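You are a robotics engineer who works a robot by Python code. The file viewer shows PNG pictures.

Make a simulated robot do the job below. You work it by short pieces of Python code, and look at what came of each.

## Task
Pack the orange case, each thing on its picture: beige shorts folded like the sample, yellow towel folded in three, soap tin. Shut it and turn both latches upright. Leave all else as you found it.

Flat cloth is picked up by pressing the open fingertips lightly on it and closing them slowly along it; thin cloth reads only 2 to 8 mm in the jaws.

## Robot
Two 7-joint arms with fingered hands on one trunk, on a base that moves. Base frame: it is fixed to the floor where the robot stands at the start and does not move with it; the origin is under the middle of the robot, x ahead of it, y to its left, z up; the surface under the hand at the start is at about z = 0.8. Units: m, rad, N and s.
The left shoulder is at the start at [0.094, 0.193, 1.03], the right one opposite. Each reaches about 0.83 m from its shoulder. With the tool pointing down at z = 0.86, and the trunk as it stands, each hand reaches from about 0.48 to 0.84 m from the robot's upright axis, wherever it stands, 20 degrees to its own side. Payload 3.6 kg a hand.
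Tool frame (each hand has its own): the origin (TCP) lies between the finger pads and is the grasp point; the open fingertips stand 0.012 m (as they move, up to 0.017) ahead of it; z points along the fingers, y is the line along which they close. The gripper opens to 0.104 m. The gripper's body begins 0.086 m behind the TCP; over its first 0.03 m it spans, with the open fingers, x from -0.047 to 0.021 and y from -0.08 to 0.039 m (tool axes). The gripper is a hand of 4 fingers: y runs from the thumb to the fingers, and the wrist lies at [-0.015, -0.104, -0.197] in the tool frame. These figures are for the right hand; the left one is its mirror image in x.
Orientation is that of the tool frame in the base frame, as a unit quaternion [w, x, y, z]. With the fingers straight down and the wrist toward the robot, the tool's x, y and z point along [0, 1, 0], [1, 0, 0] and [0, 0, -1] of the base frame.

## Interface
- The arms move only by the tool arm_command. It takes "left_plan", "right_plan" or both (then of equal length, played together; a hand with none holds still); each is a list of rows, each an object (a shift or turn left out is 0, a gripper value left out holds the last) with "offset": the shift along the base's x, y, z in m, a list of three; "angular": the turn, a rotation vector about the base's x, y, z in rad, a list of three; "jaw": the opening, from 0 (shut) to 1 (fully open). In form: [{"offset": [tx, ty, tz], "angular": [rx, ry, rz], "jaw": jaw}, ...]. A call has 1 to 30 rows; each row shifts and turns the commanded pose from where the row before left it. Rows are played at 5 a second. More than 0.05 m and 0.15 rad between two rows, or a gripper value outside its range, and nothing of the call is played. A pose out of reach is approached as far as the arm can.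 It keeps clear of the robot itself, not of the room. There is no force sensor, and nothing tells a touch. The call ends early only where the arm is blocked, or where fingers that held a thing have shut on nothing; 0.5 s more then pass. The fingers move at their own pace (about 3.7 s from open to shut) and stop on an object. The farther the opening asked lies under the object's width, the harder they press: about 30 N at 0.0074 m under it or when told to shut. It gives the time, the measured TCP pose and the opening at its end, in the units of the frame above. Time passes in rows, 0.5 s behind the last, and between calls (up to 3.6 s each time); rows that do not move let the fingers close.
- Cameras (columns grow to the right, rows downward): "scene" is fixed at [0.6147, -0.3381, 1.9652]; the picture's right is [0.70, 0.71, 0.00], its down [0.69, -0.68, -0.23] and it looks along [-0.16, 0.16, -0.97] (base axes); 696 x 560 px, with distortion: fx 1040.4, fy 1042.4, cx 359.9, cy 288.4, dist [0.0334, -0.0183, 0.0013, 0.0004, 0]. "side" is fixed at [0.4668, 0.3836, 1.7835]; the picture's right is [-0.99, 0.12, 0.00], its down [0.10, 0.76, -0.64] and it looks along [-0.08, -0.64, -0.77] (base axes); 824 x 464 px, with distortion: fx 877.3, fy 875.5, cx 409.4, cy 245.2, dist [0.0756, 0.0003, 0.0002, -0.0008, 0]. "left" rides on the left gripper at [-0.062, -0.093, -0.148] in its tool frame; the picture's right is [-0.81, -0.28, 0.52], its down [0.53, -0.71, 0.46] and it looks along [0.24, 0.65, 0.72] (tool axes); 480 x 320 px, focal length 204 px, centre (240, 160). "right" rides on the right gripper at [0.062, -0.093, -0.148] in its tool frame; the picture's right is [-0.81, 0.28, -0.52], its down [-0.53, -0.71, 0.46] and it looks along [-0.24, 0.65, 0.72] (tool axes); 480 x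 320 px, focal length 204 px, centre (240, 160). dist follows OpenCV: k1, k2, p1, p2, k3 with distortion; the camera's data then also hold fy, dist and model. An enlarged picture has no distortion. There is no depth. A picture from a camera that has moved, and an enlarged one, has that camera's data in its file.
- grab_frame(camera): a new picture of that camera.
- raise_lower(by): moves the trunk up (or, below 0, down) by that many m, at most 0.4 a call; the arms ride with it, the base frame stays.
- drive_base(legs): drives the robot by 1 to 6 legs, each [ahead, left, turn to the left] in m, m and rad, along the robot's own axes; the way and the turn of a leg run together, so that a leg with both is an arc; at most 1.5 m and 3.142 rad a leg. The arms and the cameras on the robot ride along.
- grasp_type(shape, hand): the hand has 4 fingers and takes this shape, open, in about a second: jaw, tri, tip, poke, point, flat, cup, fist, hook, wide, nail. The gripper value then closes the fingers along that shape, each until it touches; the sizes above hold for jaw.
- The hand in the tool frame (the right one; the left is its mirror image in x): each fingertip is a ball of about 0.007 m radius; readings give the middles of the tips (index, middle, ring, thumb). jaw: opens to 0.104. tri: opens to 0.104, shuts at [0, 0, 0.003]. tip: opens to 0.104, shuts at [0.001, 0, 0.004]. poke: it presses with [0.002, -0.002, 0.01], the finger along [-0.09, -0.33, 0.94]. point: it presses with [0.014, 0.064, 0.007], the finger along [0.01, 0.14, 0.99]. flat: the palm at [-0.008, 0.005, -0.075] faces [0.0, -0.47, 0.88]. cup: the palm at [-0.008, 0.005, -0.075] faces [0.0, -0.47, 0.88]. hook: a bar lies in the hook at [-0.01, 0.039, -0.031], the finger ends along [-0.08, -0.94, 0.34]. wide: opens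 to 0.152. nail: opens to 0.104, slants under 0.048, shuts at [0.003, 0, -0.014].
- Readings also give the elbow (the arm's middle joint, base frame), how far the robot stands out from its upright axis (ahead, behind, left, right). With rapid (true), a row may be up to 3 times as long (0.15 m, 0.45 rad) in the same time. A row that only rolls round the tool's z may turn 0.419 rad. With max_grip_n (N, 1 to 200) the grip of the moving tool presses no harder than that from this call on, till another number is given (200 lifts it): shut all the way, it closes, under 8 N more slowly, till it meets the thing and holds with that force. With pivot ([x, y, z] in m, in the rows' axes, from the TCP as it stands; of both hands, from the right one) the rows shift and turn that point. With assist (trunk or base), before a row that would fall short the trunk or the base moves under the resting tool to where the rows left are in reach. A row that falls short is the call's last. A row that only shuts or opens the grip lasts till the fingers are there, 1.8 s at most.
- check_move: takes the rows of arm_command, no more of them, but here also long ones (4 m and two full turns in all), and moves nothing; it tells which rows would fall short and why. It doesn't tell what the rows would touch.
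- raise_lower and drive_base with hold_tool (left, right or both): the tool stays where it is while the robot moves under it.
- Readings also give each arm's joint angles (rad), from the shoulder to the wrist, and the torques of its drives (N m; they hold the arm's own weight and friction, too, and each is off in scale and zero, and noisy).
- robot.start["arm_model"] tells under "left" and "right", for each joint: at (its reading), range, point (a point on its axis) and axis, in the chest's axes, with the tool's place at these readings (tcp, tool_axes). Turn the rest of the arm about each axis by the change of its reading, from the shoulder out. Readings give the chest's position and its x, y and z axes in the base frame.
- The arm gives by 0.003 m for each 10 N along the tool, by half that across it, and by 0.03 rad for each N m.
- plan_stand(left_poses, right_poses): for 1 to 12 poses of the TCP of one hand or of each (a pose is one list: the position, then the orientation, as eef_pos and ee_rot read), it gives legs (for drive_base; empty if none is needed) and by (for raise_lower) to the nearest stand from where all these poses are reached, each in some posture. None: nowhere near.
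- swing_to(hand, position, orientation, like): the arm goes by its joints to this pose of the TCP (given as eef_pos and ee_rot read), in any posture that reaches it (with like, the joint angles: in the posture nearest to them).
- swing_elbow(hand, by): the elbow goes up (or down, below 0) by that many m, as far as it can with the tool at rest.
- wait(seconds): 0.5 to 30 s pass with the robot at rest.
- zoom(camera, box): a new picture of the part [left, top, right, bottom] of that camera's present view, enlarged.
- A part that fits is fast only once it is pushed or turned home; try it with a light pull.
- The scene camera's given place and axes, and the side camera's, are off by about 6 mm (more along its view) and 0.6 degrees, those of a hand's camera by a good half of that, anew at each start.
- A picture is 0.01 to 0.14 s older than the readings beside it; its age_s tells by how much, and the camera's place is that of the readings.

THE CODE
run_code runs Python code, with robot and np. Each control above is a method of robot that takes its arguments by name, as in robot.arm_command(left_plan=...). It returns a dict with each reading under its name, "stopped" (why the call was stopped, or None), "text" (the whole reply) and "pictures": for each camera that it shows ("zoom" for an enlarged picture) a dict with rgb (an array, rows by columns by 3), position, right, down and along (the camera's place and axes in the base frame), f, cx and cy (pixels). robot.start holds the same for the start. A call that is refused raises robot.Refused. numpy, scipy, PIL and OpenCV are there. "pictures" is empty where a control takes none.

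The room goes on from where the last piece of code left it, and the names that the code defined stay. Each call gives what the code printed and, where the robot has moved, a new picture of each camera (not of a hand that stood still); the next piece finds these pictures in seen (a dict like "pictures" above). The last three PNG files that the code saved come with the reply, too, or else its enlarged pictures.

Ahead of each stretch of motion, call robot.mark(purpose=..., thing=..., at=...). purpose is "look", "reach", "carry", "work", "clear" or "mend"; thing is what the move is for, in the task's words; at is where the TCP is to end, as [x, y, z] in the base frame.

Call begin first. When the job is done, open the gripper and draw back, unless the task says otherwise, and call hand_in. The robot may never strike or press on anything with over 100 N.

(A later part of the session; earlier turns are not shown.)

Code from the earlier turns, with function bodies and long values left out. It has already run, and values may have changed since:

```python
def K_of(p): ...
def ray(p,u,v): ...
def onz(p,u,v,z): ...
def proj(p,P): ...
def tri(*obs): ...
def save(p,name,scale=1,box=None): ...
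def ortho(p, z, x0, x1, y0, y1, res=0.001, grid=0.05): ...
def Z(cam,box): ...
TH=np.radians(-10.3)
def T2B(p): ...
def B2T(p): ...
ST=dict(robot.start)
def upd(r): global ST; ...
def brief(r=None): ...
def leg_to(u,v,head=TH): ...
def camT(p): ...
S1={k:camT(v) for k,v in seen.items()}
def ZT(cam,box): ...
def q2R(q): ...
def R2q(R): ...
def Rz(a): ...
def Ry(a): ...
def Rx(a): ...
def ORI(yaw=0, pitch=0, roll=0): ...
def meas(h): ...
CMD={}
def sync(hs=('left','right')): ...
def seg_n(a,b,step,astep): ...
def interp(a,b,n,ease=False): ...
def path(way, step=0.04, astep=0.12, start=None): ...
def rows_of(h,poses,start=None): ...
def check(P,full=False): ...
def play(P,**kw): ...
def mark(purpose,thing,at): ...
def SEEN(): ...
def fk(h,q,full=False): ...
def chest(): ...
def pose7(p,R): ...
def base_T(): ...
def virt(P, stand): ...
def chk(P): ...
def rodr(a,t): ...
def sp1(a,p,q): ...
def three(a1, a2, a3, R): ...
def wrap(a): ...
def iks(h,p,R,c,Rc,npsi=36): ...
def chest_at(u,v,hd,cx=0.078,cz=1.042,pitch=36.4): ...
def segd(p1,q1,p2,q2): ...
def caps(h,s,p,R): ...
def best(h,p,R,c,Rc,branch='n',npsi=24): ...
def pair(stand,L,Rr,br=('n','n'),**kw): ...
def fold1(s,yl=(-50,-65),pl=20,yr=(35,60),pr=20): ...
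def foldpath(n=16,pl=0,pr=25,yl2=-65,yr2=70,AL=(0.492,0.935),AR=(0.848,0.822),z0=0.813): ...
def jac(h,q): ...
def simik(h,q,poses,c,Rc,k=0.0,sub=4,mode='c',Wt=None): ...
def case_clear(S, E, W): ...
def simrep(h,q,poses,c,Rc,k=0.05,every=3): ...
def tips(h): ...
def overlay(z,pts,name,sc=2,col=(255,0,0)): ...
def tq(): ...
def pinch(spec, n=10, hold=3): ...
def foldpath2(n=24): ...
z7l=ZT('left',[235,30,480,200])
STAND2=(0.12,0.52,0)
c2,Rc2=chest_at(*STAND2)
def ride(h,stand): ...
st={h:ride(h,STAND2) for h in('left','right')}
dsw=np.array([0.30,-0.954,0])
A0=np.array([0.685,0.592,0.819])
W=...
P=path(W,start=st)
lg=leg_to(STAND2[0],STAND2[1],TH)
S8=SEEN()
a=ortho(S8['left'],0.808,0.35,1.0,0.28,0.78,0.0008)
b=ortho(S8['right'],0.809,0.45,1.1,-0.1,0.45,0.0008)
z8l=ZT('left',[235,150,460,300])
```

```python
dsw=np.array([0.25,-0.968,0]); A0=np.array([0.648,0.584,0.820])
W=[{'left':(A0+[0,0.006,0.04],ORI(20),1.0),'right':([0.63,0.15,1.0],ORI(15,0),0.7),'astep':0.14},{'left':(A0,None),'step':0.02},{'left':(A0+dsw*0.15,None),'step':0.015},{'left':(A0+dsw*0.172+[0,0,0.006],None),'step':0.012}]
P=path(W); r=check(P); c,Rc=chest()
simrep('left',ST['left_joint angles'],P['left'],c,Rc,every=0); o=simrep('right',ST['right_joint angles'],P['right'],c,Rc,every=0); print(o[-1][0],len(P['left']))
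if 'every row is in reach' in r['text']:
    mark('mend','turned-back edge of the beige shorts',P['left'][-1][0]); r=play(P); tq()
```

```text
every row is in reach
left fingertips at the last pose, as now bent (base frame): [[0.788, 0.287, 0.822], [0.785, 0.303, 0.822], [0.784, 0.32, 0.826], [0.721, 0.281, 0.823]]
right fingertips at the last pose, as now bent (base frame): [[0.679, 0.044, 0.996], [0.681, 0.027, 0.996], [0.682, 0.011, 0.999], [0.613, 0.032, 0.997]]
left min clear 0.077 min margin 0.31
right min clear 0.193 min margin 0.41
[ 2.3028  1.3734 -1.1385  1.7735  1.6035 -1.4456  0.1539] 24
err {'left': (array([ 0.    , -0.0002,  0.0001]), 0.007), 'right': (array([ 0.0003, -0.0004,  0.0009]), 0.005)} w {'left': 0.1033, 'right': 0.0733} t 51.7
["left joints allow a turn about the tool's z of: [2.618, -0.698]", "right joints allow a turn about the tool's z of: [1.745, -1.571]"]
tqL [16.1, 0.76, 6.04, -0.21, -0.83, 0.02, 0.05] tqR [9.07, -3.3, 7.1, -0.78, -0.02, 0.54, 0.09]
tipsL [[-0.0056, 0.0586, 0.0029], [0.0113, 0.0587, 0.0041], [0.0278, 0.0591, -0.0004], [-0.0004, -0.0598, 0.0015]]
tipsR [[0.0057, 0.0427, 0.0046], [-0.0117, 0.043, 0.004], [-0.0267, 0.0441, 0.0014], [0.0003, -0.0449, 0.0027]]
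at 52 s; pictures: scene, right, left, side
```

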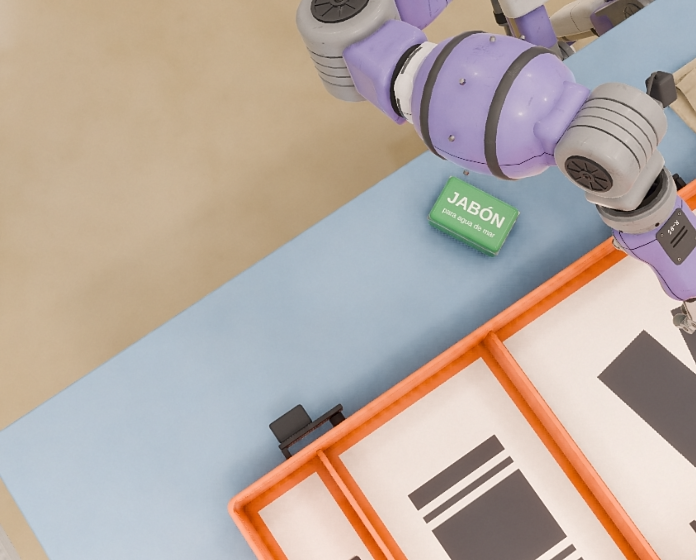

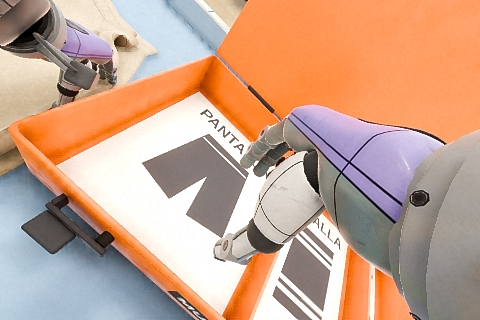

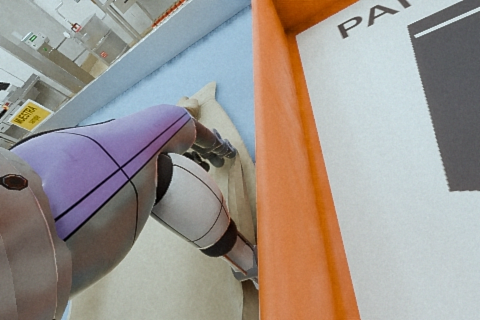

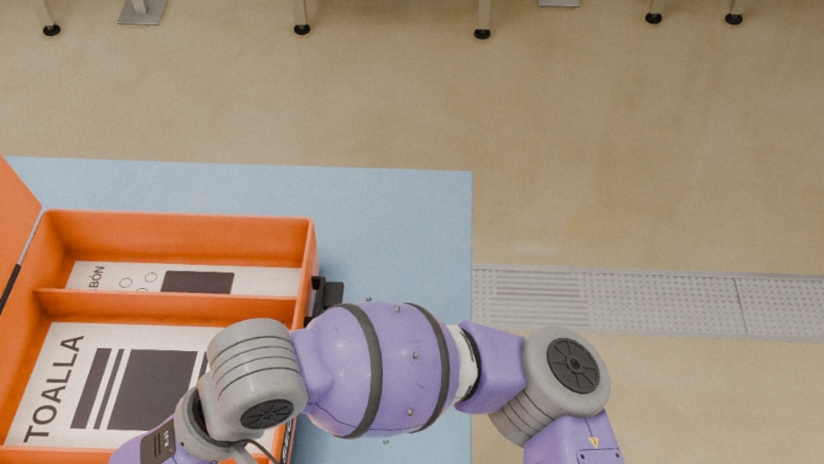

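```python
save(ZT('left',[130,70,310,320]),'a.png',2.5); save(ZT('right',[0,0,180,180]),'b.png',2.5)
```

```text
at 52 s; pictures: a.png, b.png
```

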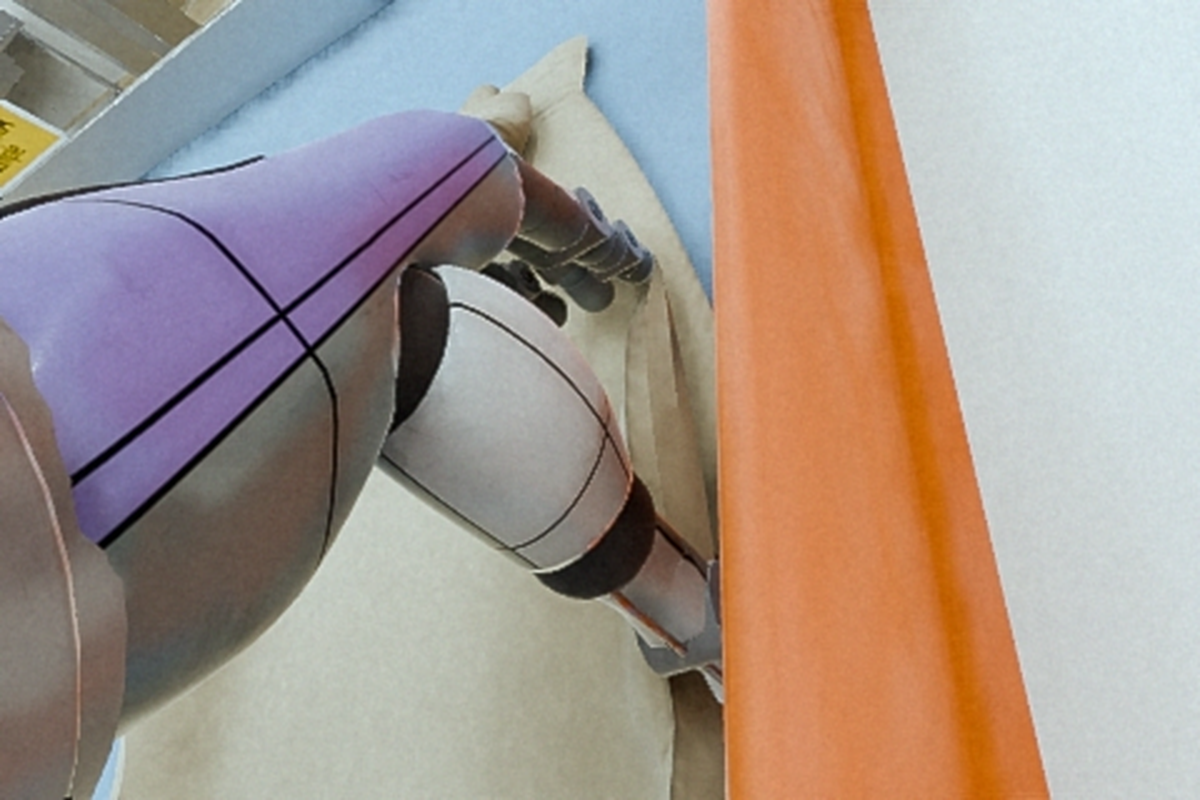

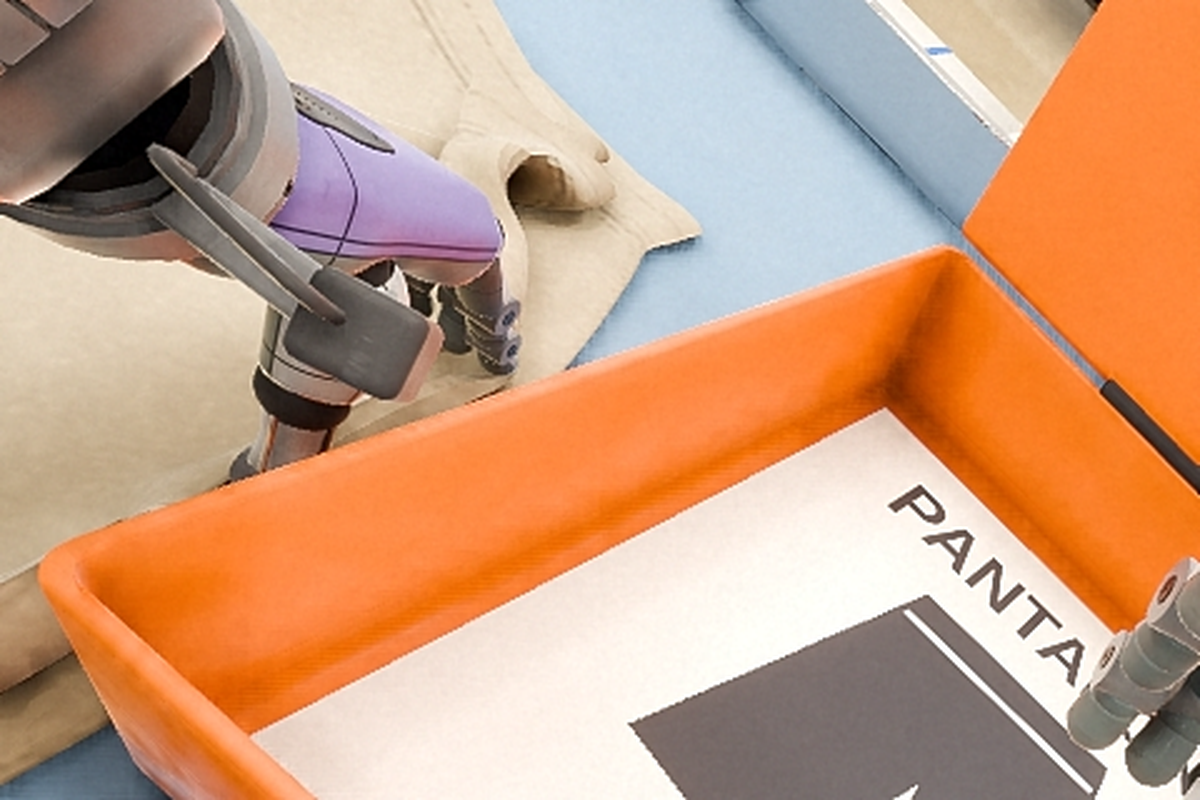

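```python
p,R=CMD['left']
P=path([{'left':(p+[0.002,-0.006,0.018],None),'step':0.01},{'left':(p+[0,0.01,0.06],None)},{'left':([0.66,0.60,0.97],ORI(-5,0))}])
mark('clear','beige shorts',[0.66,0.60,0.97]); r=play(P)
S9=SEEN() if False else None
```

```text
err {'left': (array([-0.0001,  0.0002, -0.0001]), 0.008)} w {'left': 0.1033} t 54.1
["left joints allow a turn about the tool's z of: [2.618, -2.443]"]
at 54 s; pictures: scene, left, side
```

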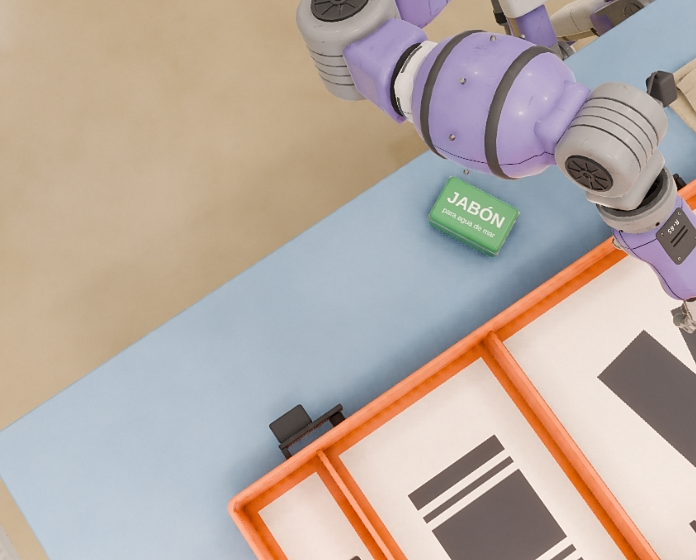

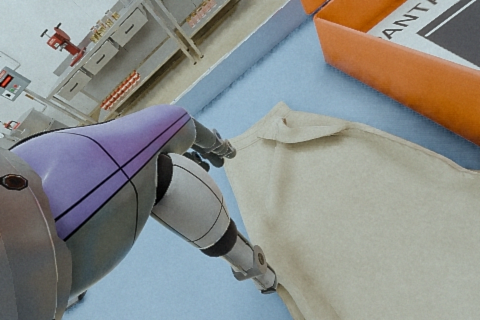

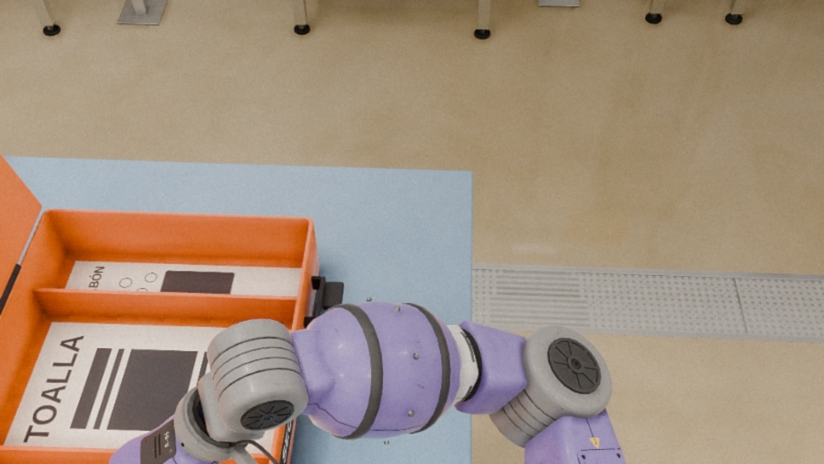

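```python
def G(cam): return camT(robot.grab_frame(camera=cam)['pictures'][cam])
gl=G('left'); gr=G('right')
a=ortho(gl,0.808,0.35,1.0,0.28,0.78,0.0008); b=ortho(gr,0.808,0.35,1.0,0.28,0.78,0.0008)
save(np.hstack([a,b]),'a.png')
z9l=ZT('left',[200,50,480,280]); save(z9l,'b.png',2.5)
z9r=ZT('right',[0,0,180,130]); save(z9r,'c.png',2.5)
```

```text
at 54 s; pictures: a.png, b.png, c.png
```

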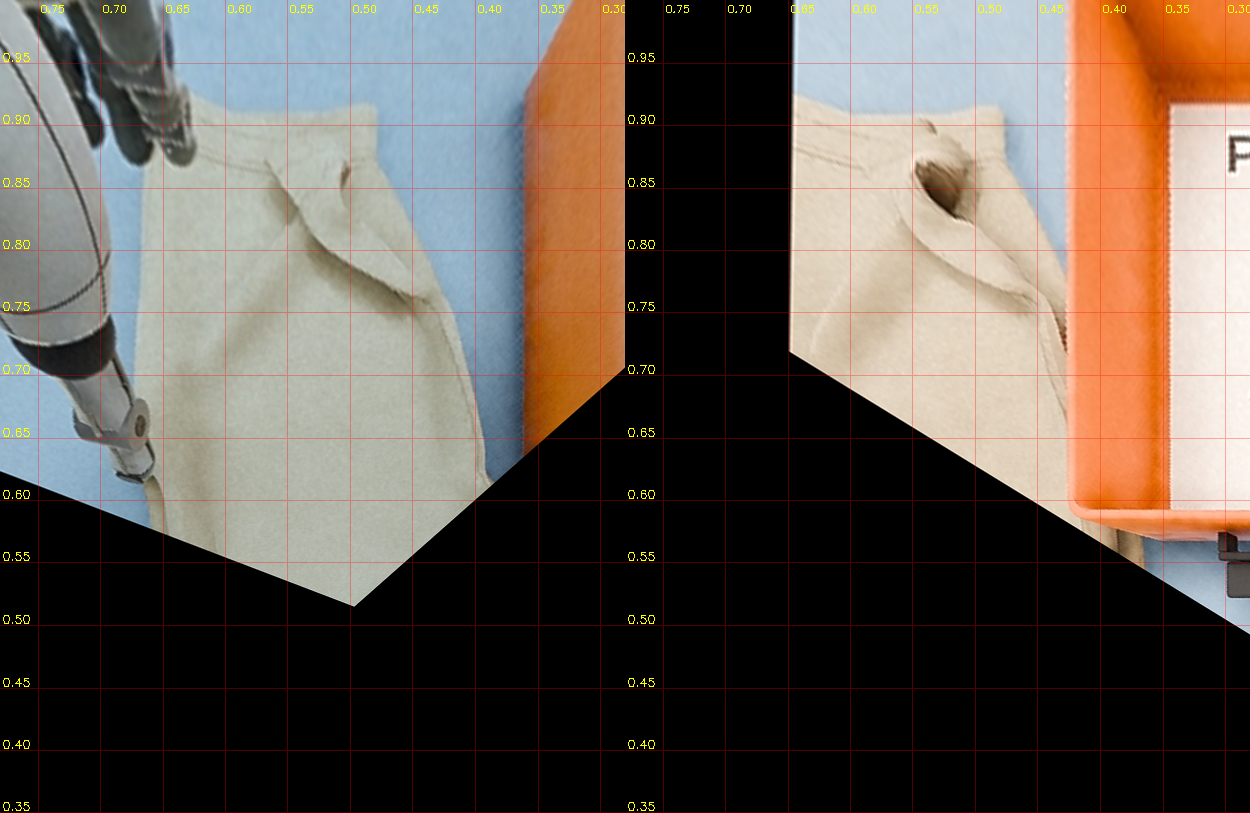

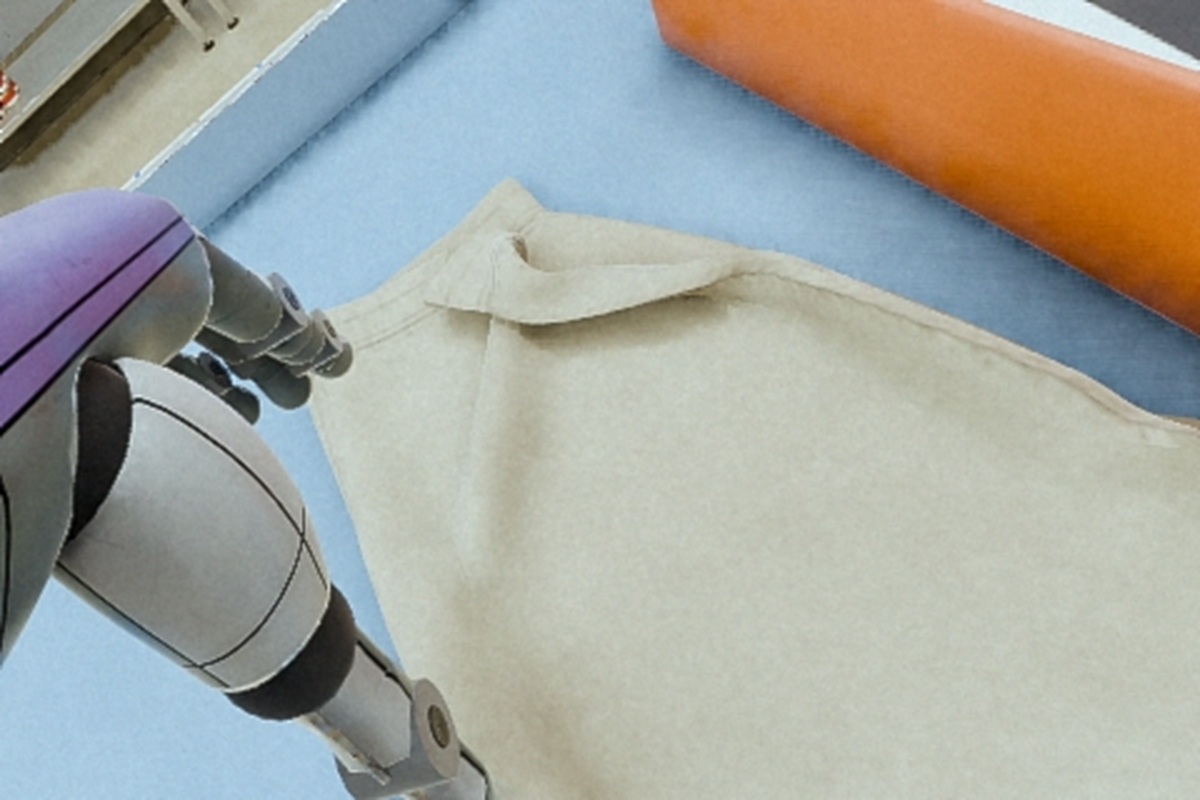

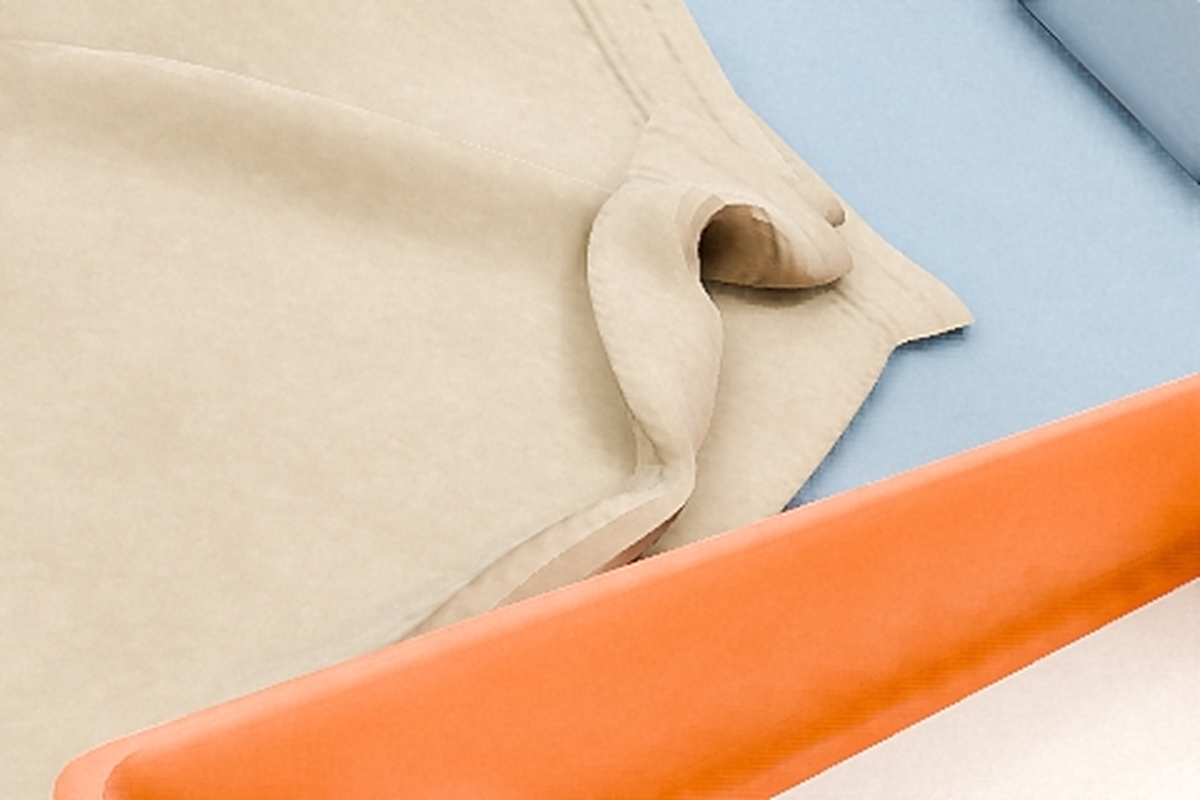

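```python
zz=ZT('scene',[620,40,696,150]); save(zz,'a.png',1.2)
Rw=ORI(-30,24)
B0=np.array([0.832,0.592,0.8215]); B1=np.array([0.893,0.458,0.8215])
W=[{'left':(B0+[-0.005,0.008,0.04],Rw,0.0),'n':12},{'left':(B0,None),'step':0.02},{'left':(B0+(B1-B0)*0.85,None),'step':0.015},{'left':(B1+[0,0,0.004],None),'step':0.012},{'left':(B1+[0,0,0.035],None),'step':0.02}]
P=path(W); r=robot.check_move(left_plan=rows_of('left',P['left'][:30])); print(r['text'],len(P['left'])); c,Rc=chest()
o=simrep('left',ST['left_joint angles'],P['left'],c,Rc,every=6)
```

```text
every row is in reach
left fingertips at the last pose, as now bent (base frame): [[0.999, 0.251, 0.879], [1.01, 0.263, 0.878], [1.02, 0.277, 0.881], [0.92, 0.326, 0.831]] 28
l 0 E [0.463 0.893 1.092] W [0.566 0.63  1.154] clear 0.202 mg 0.53 [ 2.41  0.7  -1.43  1.96  1.21 -1.48  1.15]
l 6 E [0.461 0.905 1.035] W [0.623 0.668 1.072] clear 0.163 mg 0.70 [ 2.19  0.75 -1.43  1.81  0.97 -1.04  0.88]
l 12 E [0.468 0.89  0.987] W [0.684 0.698 0.986] clear 0.115 mg 0.96 [ 2.01  0.69 -1.43  1.52  0.93 -0.59  0.56]
l 18 E [0.494 0.834 0.966] W [0.71  0.642 0.959] clear 0.094 mg 0.89 [ 1.95  0.48 -1.4   1.32  0.85 -0.58  0.57]
l 24 E [0.517 0.748 0.97 ] W [0.744 0.569 0.961] clear 0.098 mg 0.60 [ 1.98  0.2  -1.38  0.98  0.9  -0.55  0.47]
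l 27 E [0.521 0.737 0.986] W [0.748 0.559 0.994] clear 0.114 mg 0.57 [ 2.03  0.17 -1.35  0.95  0.95 -0.6   0.43]
left min clear 0.094 min margin 0.53
at 54 s; pictures: scene, side, a.png
```

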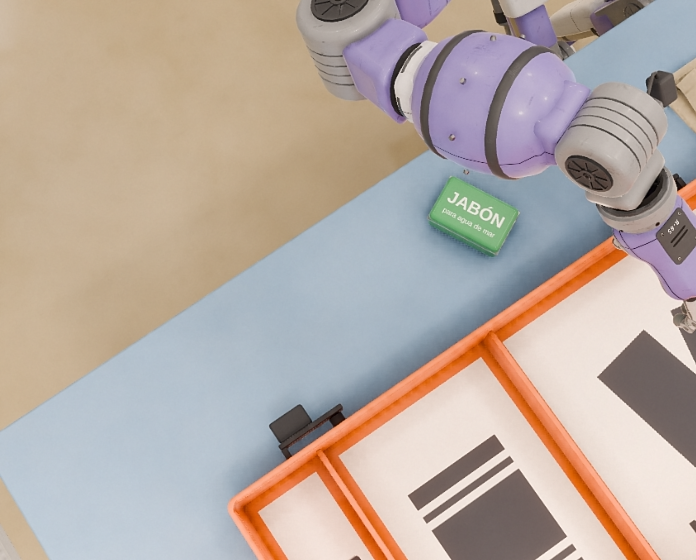

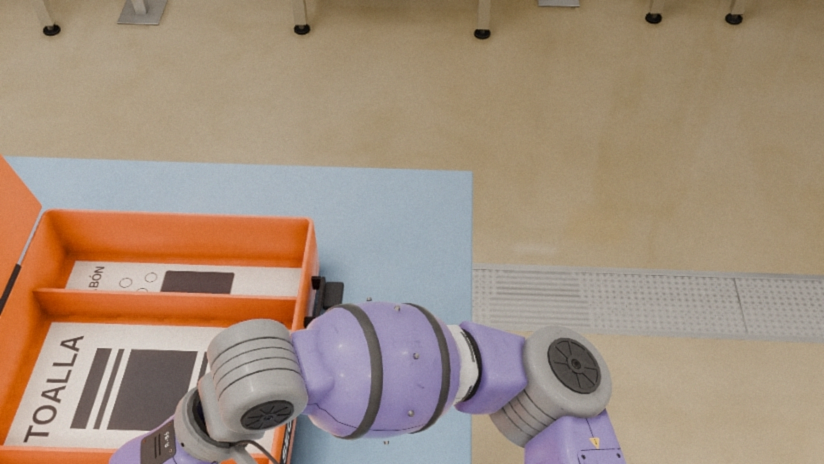

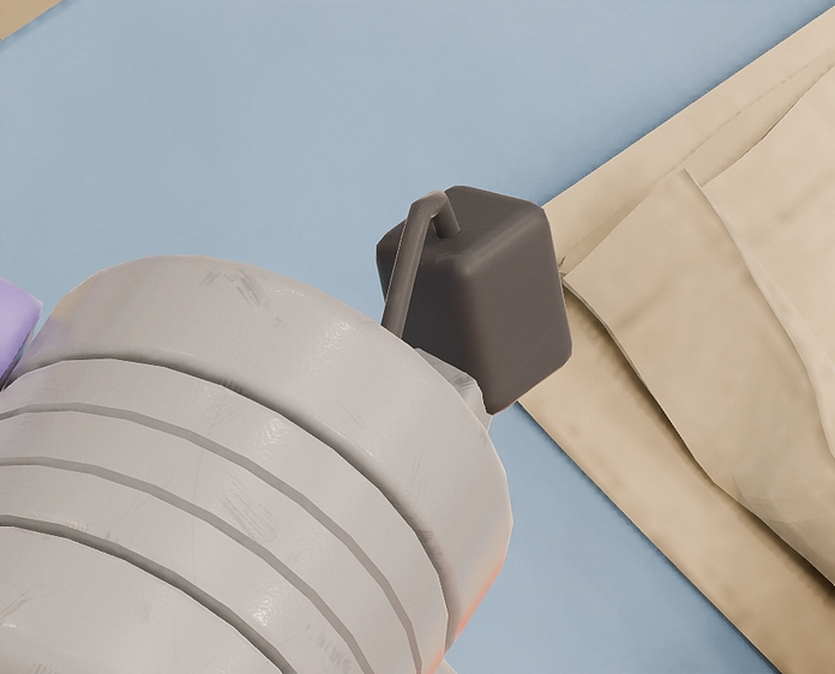

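```python
for a in[(685,169),(563,278),(715,485),(790,335),(833,430),(703,186)]: print(a,onz(zz,a[0]/1.2,a[1]/1.2,0.812))
W[0]['n']=16
P=path(W)
mark('mend','turned-back waist corner of the beige shorts',B1); r=play(P)
z10=ZT('left',[170,80,400,300]); save(z10,'a.png',2); z10r=ZT('right',[0,0,180,130]); save(z10r,'b.png',2)
```

```text
(685, 169) [0.4444 0.4134 0.812 ]
(563, 278) [0.449  0.3796 0.812 ]
(715, 485) [0.4991 0.3772 0.812 ]
(790, 335) [0.483  0.4085 0.812 ]
(833, 430) [0.503 0.403 0.812]
(703, 186) [0.4491 0.414  0.812 ]
err {'left': (array([ 0.0012, -0.0009, -0.0003]), 0.004)} w {'left': 0.0} t 61.6
["left joints allow a turn about the tool's z of: [0.0, -1.222]"]
at 62 s; pictures: scene, left, side, a.png, b.png
```

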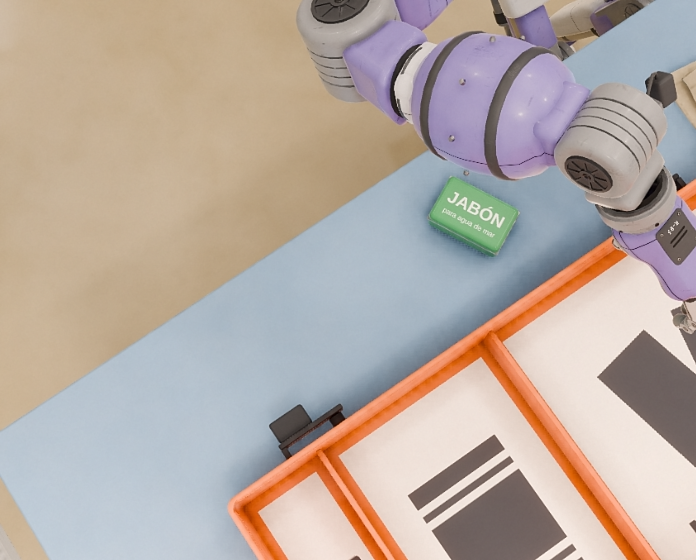

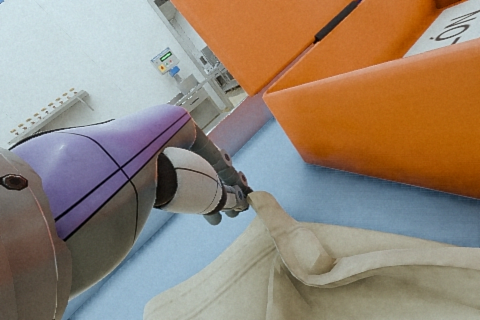

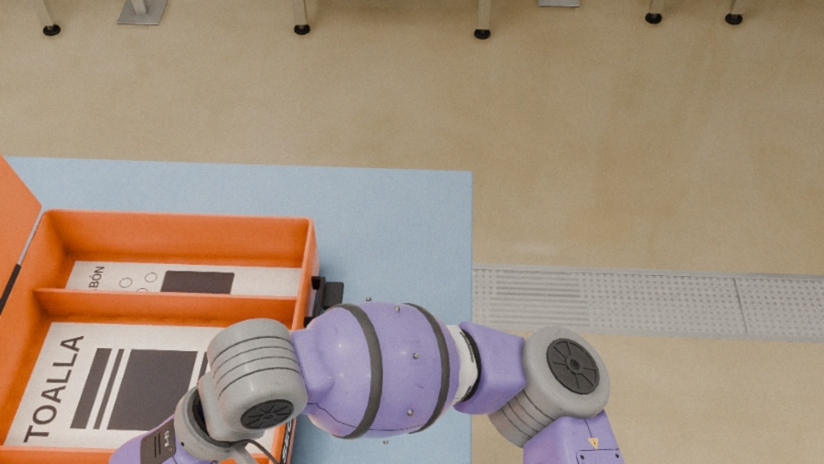

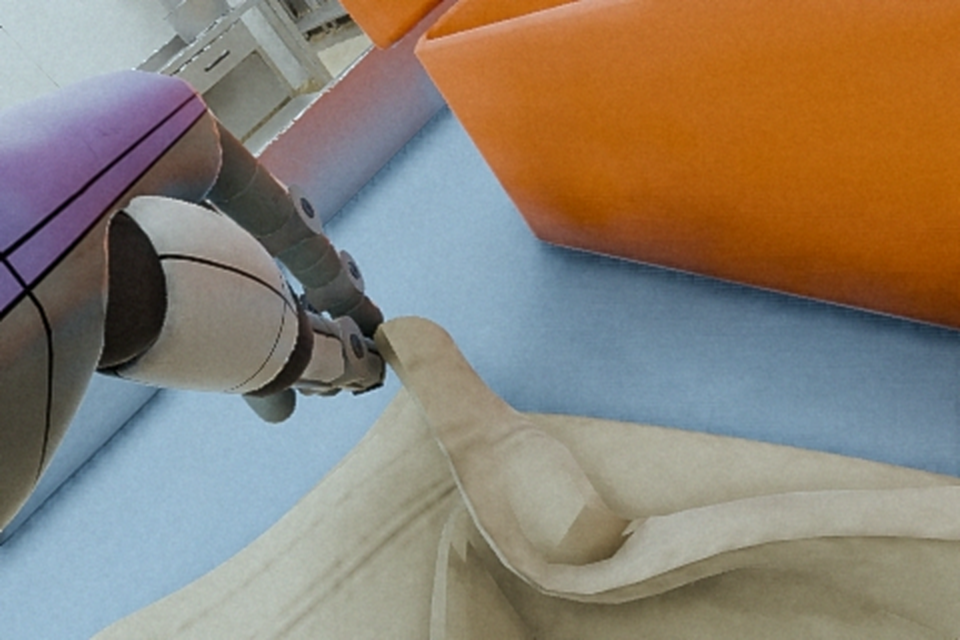

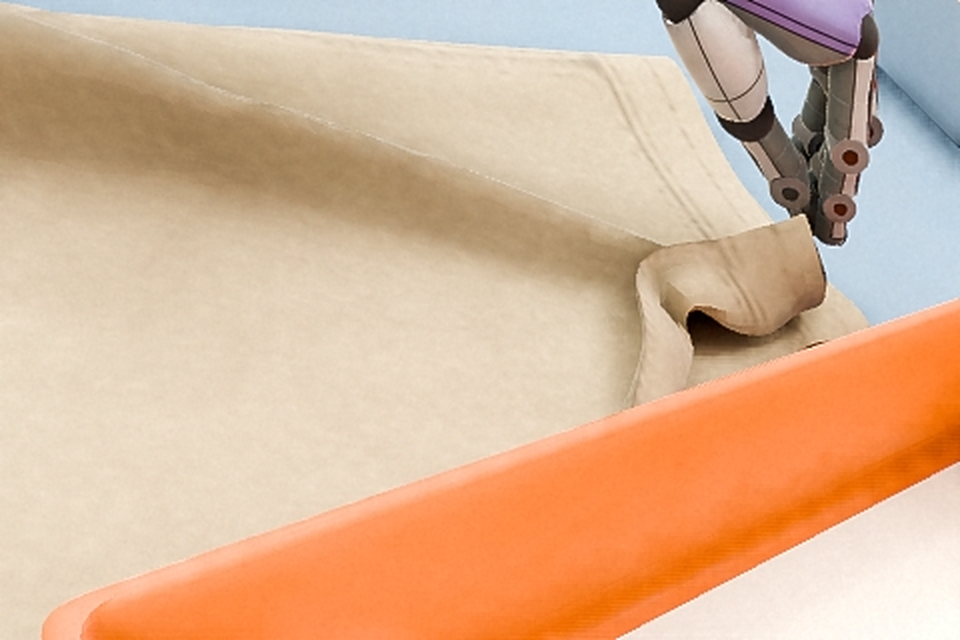

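```python
print(tri((z10,378/2,330/2),(z10r,805/2,215/2)), tri((z10,435/2,322/2),(z10r,826/2,290/2)), tri((z10,560/2,590/2),(z10r,640/2,265/2)))
print(tips('left'))
gl=G('left'); gr=G('right')
a=ortho(gl,0.812,0.6,1.0,0.33,0.73,0.0006); b=ortho(gr,0.812,0.6,1.0,0.33,0.73,0.0006)
save(np.hstack([a,b]),'a.png'); save(ZT('left',[225,170,285,230]),'b.png',2); save(ZT('right',[110,25,170,85]),'c.png',2)
```

```text
(array([0.8841, 0.4488, 0.8597]), [0.0006, 0.0006]) (array([0.8897, 0.4312, 0.8378]), [0.0031, 0.0031]) (array([0.8168, 0.4675, 0.8319]), [0.0027, 0.0027])
[[0.9026 0.4455 0.857 ]
 [0.9018 0.4649 0.852 ]
 [0.908  0.4819 0.855 ]
 [0.893  0.4565 0.8519]]
at 62 s; pictures: a.png, b.png, c.png
```

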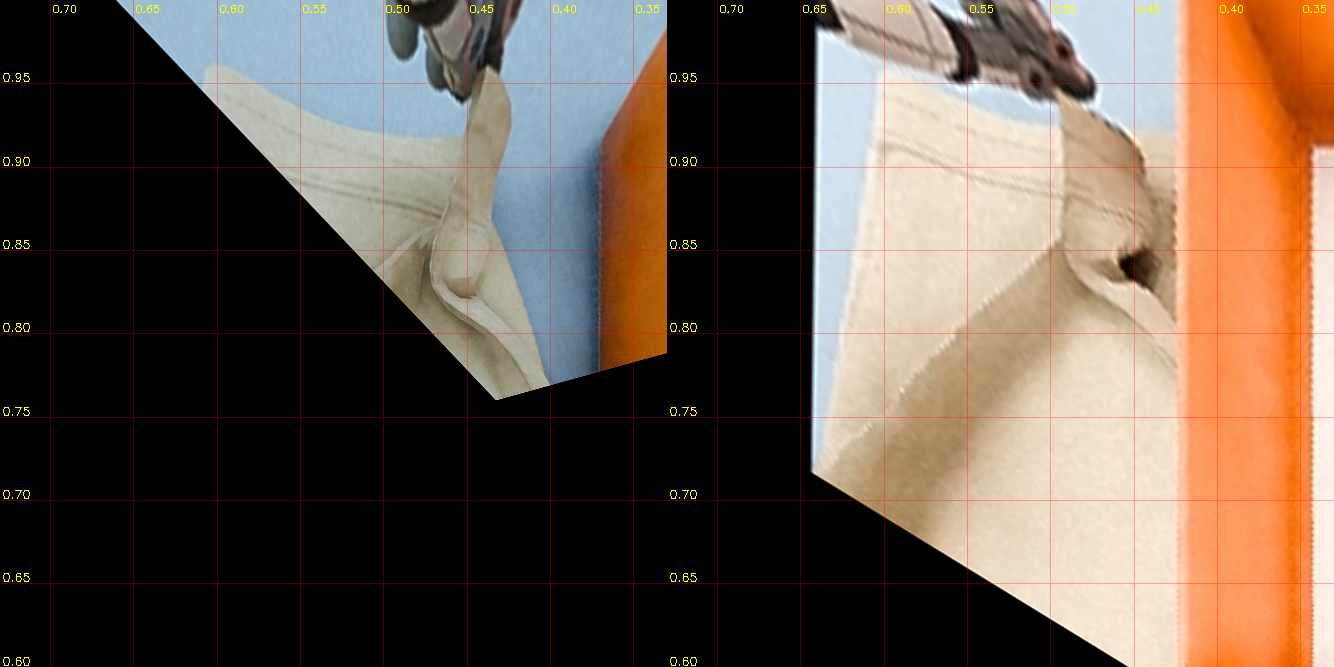

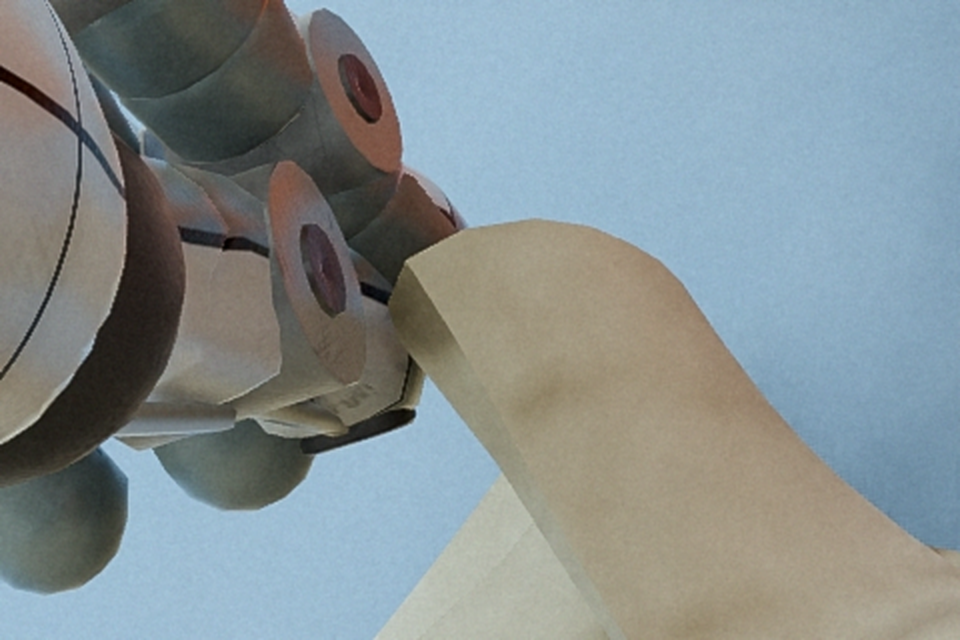

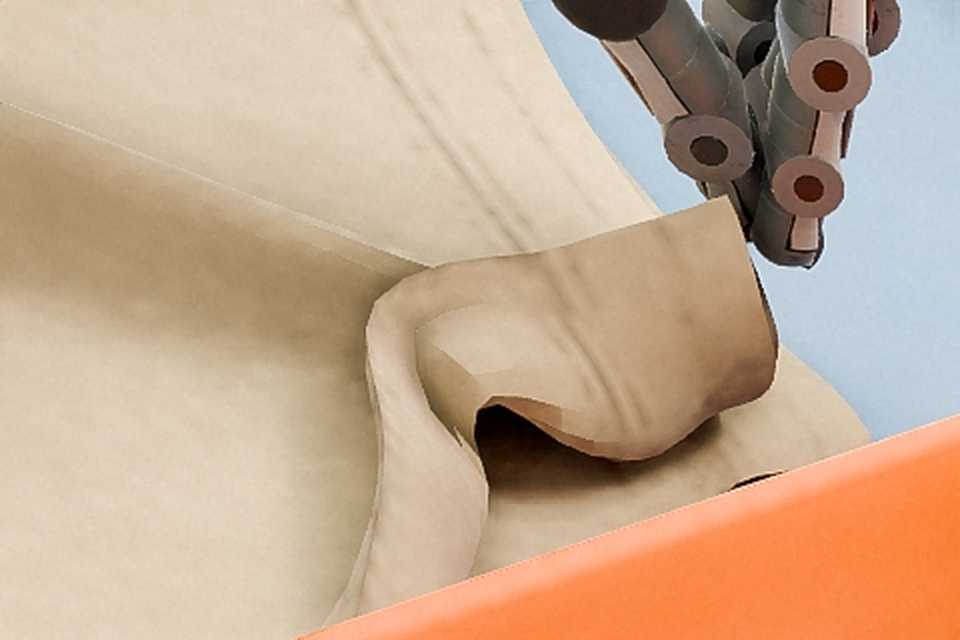

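```python
p,R=CMD['left']
W=[{'left':(p+[0.0,-0.03,0.0],None,0.0),'step':0.015},{'left':(p+[0.0,-0.035,0.04],None,0.7)},{'left':([0.80,0.54,0.93],ORI(-22,14),0.7),'right':([0.635,0.24,0.99],ORI(15,0),0.7)},
   {'left':([0.655,0.635,0.92],ORI(-12,0),0.7),'right':([0.645,0.42,0.95],ORI(12,0),0.7)}]
P=path(W); r=check(P); c,Rc=chest()
simrep('left',ST['left_joint angles'],P['left'],c,Rc,every=0); o=simrep('right',ST['right_joint angles'],P['right'],c,Rc,every=4)
if 'every row is in reach' in r['text']:
    mark('reach','beige shorts',[0.655,0.62,0.82]); r=play(P); print(B2T(ST['right_elbow']))
```

```text
every row is in reach
left fingertips at the last pose, as now bent (base frame): [[0.762, 0.498, 0.915], [0.762, 0.516, 0.916], [0.769, 0.533, 0.919], [0.761, 0.506, 0.917]]
right fingertips at the last pose, as now bent (base frame): [[0.753, 0.305, 0.946], [0.753, 0.288, 0.946], [0.755, 0.272, 0.949], [0.665, 0.297, 0.947]]
left min clear 0.129 min margin 0.44
r 0 E [0.29  0.028 1.063] W [0.533 0.108 1.197] clear 0.199 mg 0.46 [ 2.51  1.38 -1.38  1.77  1.64 -1.4   0.15]
r 4 E [0.298 0.031 1.062] W [0.534 0.131 1.195] clear 0.195 mg 0.51 [ 2.46  1.36 -1.33  1.82  1.61 -1.4   0.23]
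r 8 E [0.347 0.05  1.068] W [0.54  0.235 1.179] clear 0.176 mg 0.51 [ 2.41  1.19 -1.31  2.    1.48 -1.4   0.58]
r 12 E [0.442 0.123 1.076] W [0.546 0.384 1.147] clear 0.125 mg 0.45 [ 2.37  0.81 -1.37  2.06  1.26 -1.47  1.04]
right min clear 0.125 min margin 0.44
err {'left': (array([ 0.0011, -0.0007,  0.0004]), 0.005), 'right': (array([-0.0002,  0.0001,  0.0002]), 0.003)} w {'left': 0.0736, 'right': 0.0733} t 65.7
["left joints allow a turn about the tool's z of: [3.491, -2.618]", "right joints allow a turn about the tool's z of: [2.618, -3.316]"]
[0.4334 0.1204 1.101 ]
at 66 s; pictures: scene, right, left, side
```

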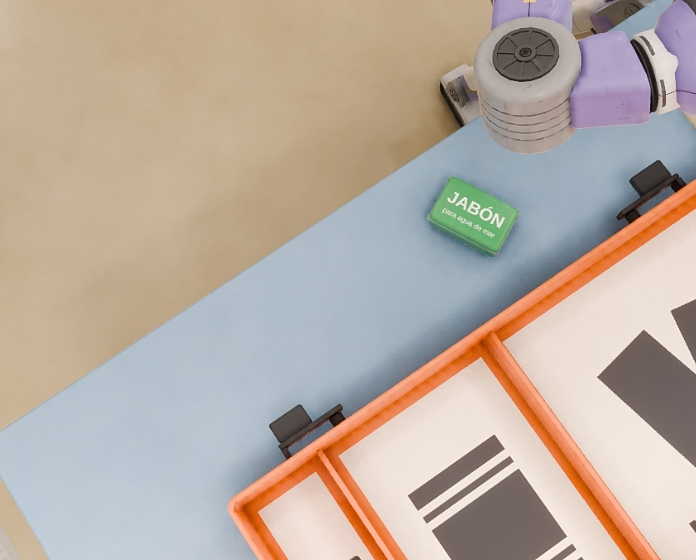

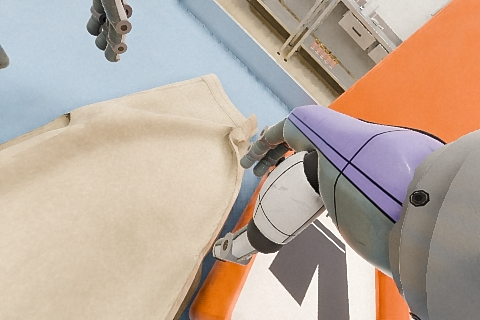

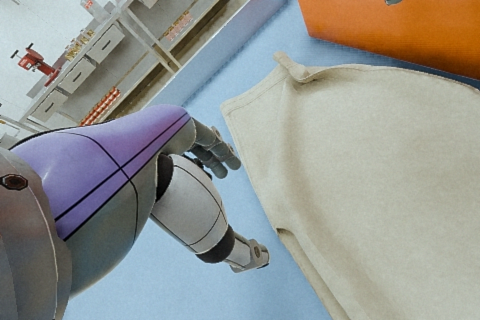

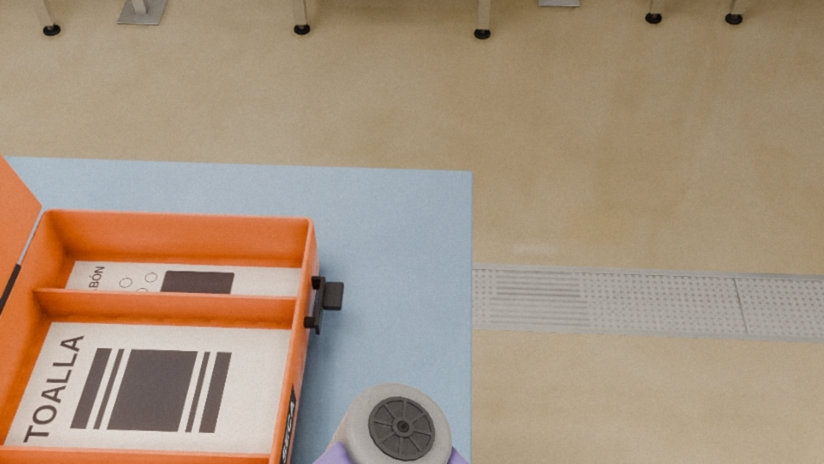

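```python
S10=SEEN()
a=ortho(S10['left'],0.808,0.38,1.0,0.28,0.78,0.0008); b=ortho(S10['right'],0.808,0.38,1.0,0.28,0.78,0.0008)
save(np.hstack([a,b]),'a.png')
zz=ZT('scene',[620,40,696,150]); save(zz,'b.png',1)
save(ZT('right',[0,60,290,320]),'c.png',2.5)
```

```text
at 66 s; pictures: a.png, b.png, c.png
```

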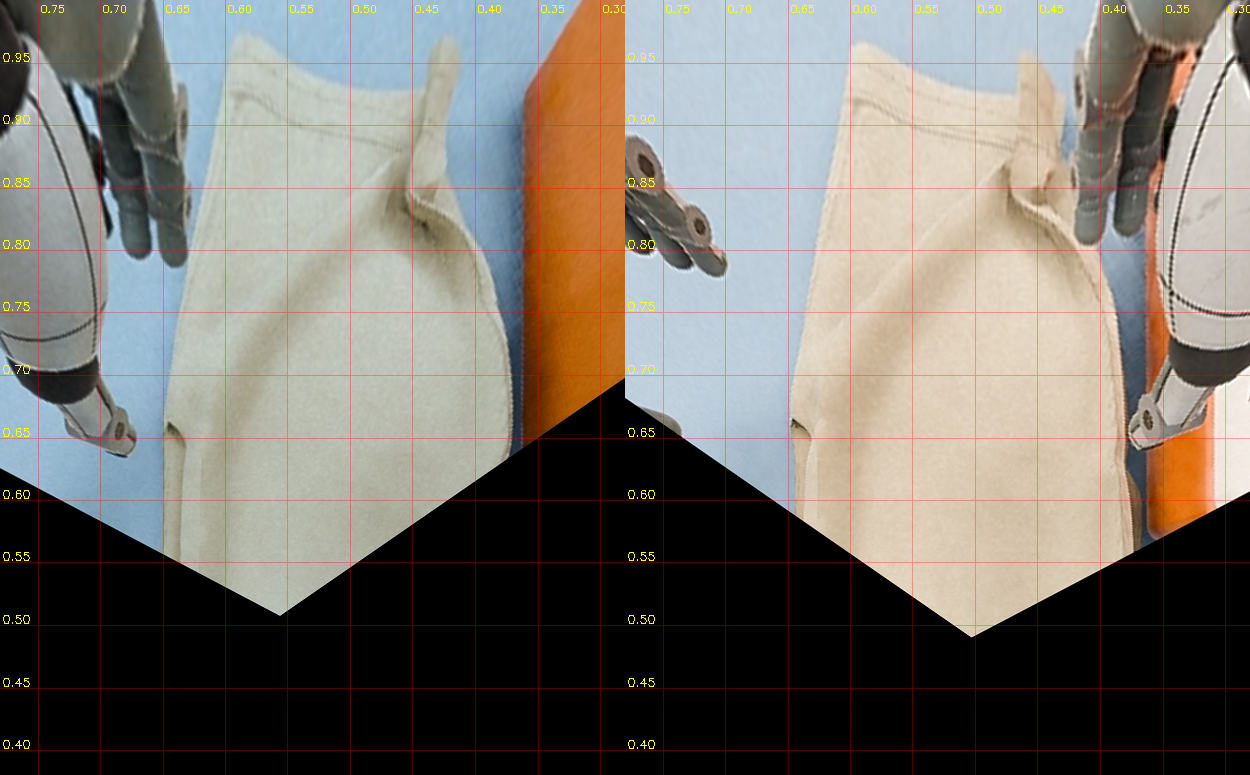

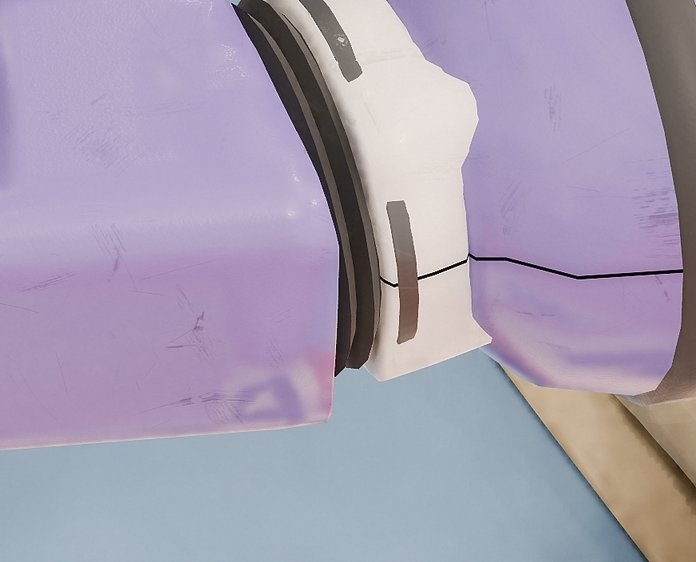

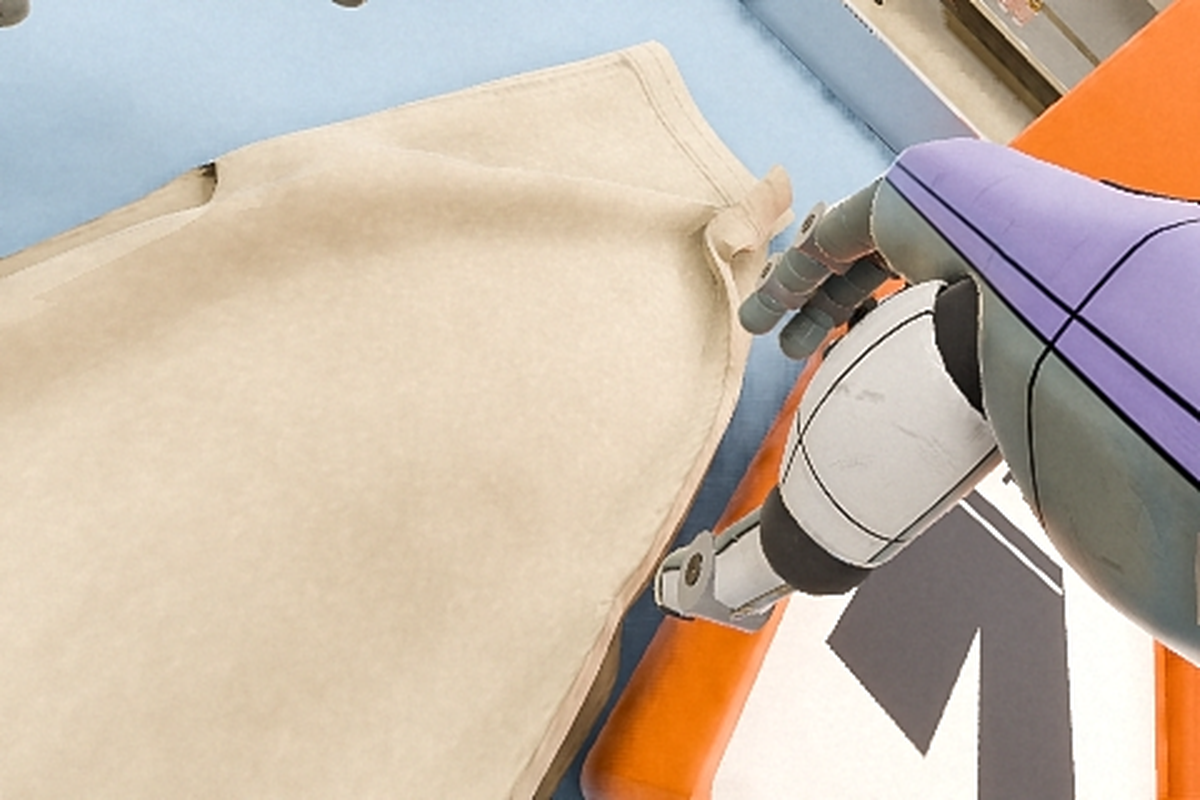

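```python
GL2=np.array([0.683,0.613]); GR2=np.array([0.652,0.424])
RL2=ORI(-15,0); RR2=ORI(0,0,-3)
W=[{'left':(np.r_[GL2,0.87],RL2,0.7),'right':(np.r_[GR2+[0,0.003],0.87],RR2,0.7),'step':0.03},{'left':(np.r_[GL2,0.828],None),'right':(np.r_[GR2,0.828],None),'step':0.015},{'left':(np.r_[GL2,0.8135],None),'right':(np.r_[GR2,0.8135],None),'step':0.004}]
P=path(W); r=check(P)
if 'every row is in reach' in r['text']:
    r=play(P); tq(); print(meas('left')[0],meas('right')[0],B2T(ST['right_elbow']))
```

```text
every row is in reach
left fingertips at the last pose, as now bent (base frame): [[0.819, 0.456, 0.81], [0.827, 0.471, 0.81], [0.835, 0.487, 0.814], [0.743, 0.499, 0.81]]
right fingertips at the last pose, as now bent (base frame): [[0.761, 0.299, 0.81], [0.758, 0.282, 0.81], [0.756, 0.266, 0.814], [0.673, 0.309, 0.811]]
err {'left': (array([ 0.0017, -0.0017,  0.0021]), 0.009), 'right': (array([ 0.    , -0.0002,  0.0016]), 0.005)} w {'left': 0.0736, 'right': 0.0733} t 68.2
["left joints allow a turn about the tool's z of: [3.316, -2.443]", "right joints allow a turn about the tool's z of: [1.92, -3.84]"]
tqL [12.33, 0.6, 5.46, 0.49, -0.34, 0.12, 0.08] tqR [12.42, -0.8, 6.18, -0.56, -0.38, -0.04, 0.12]
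tipsL [[-0.0065, 0.0432, 0.0038], [0.0108, 0.0429, 0.0045], [0.027, 0.0441, 0.0], [0.0004, -0.0445, 0.0028]]
tipsR [[0.0057, 0.0427, 0.0046], [-0.011, 0.0442, 0.0037], [-0.0267, 0.0441, 0.0014], [0.0003, -0.0449, 0.0027]]
[0.6847 0.6113 0.8156] [0.652  0.4238 0.8151] [0.4625 0.145  1.046 ]
at 68 s; pictures: scene, right, left, side
```

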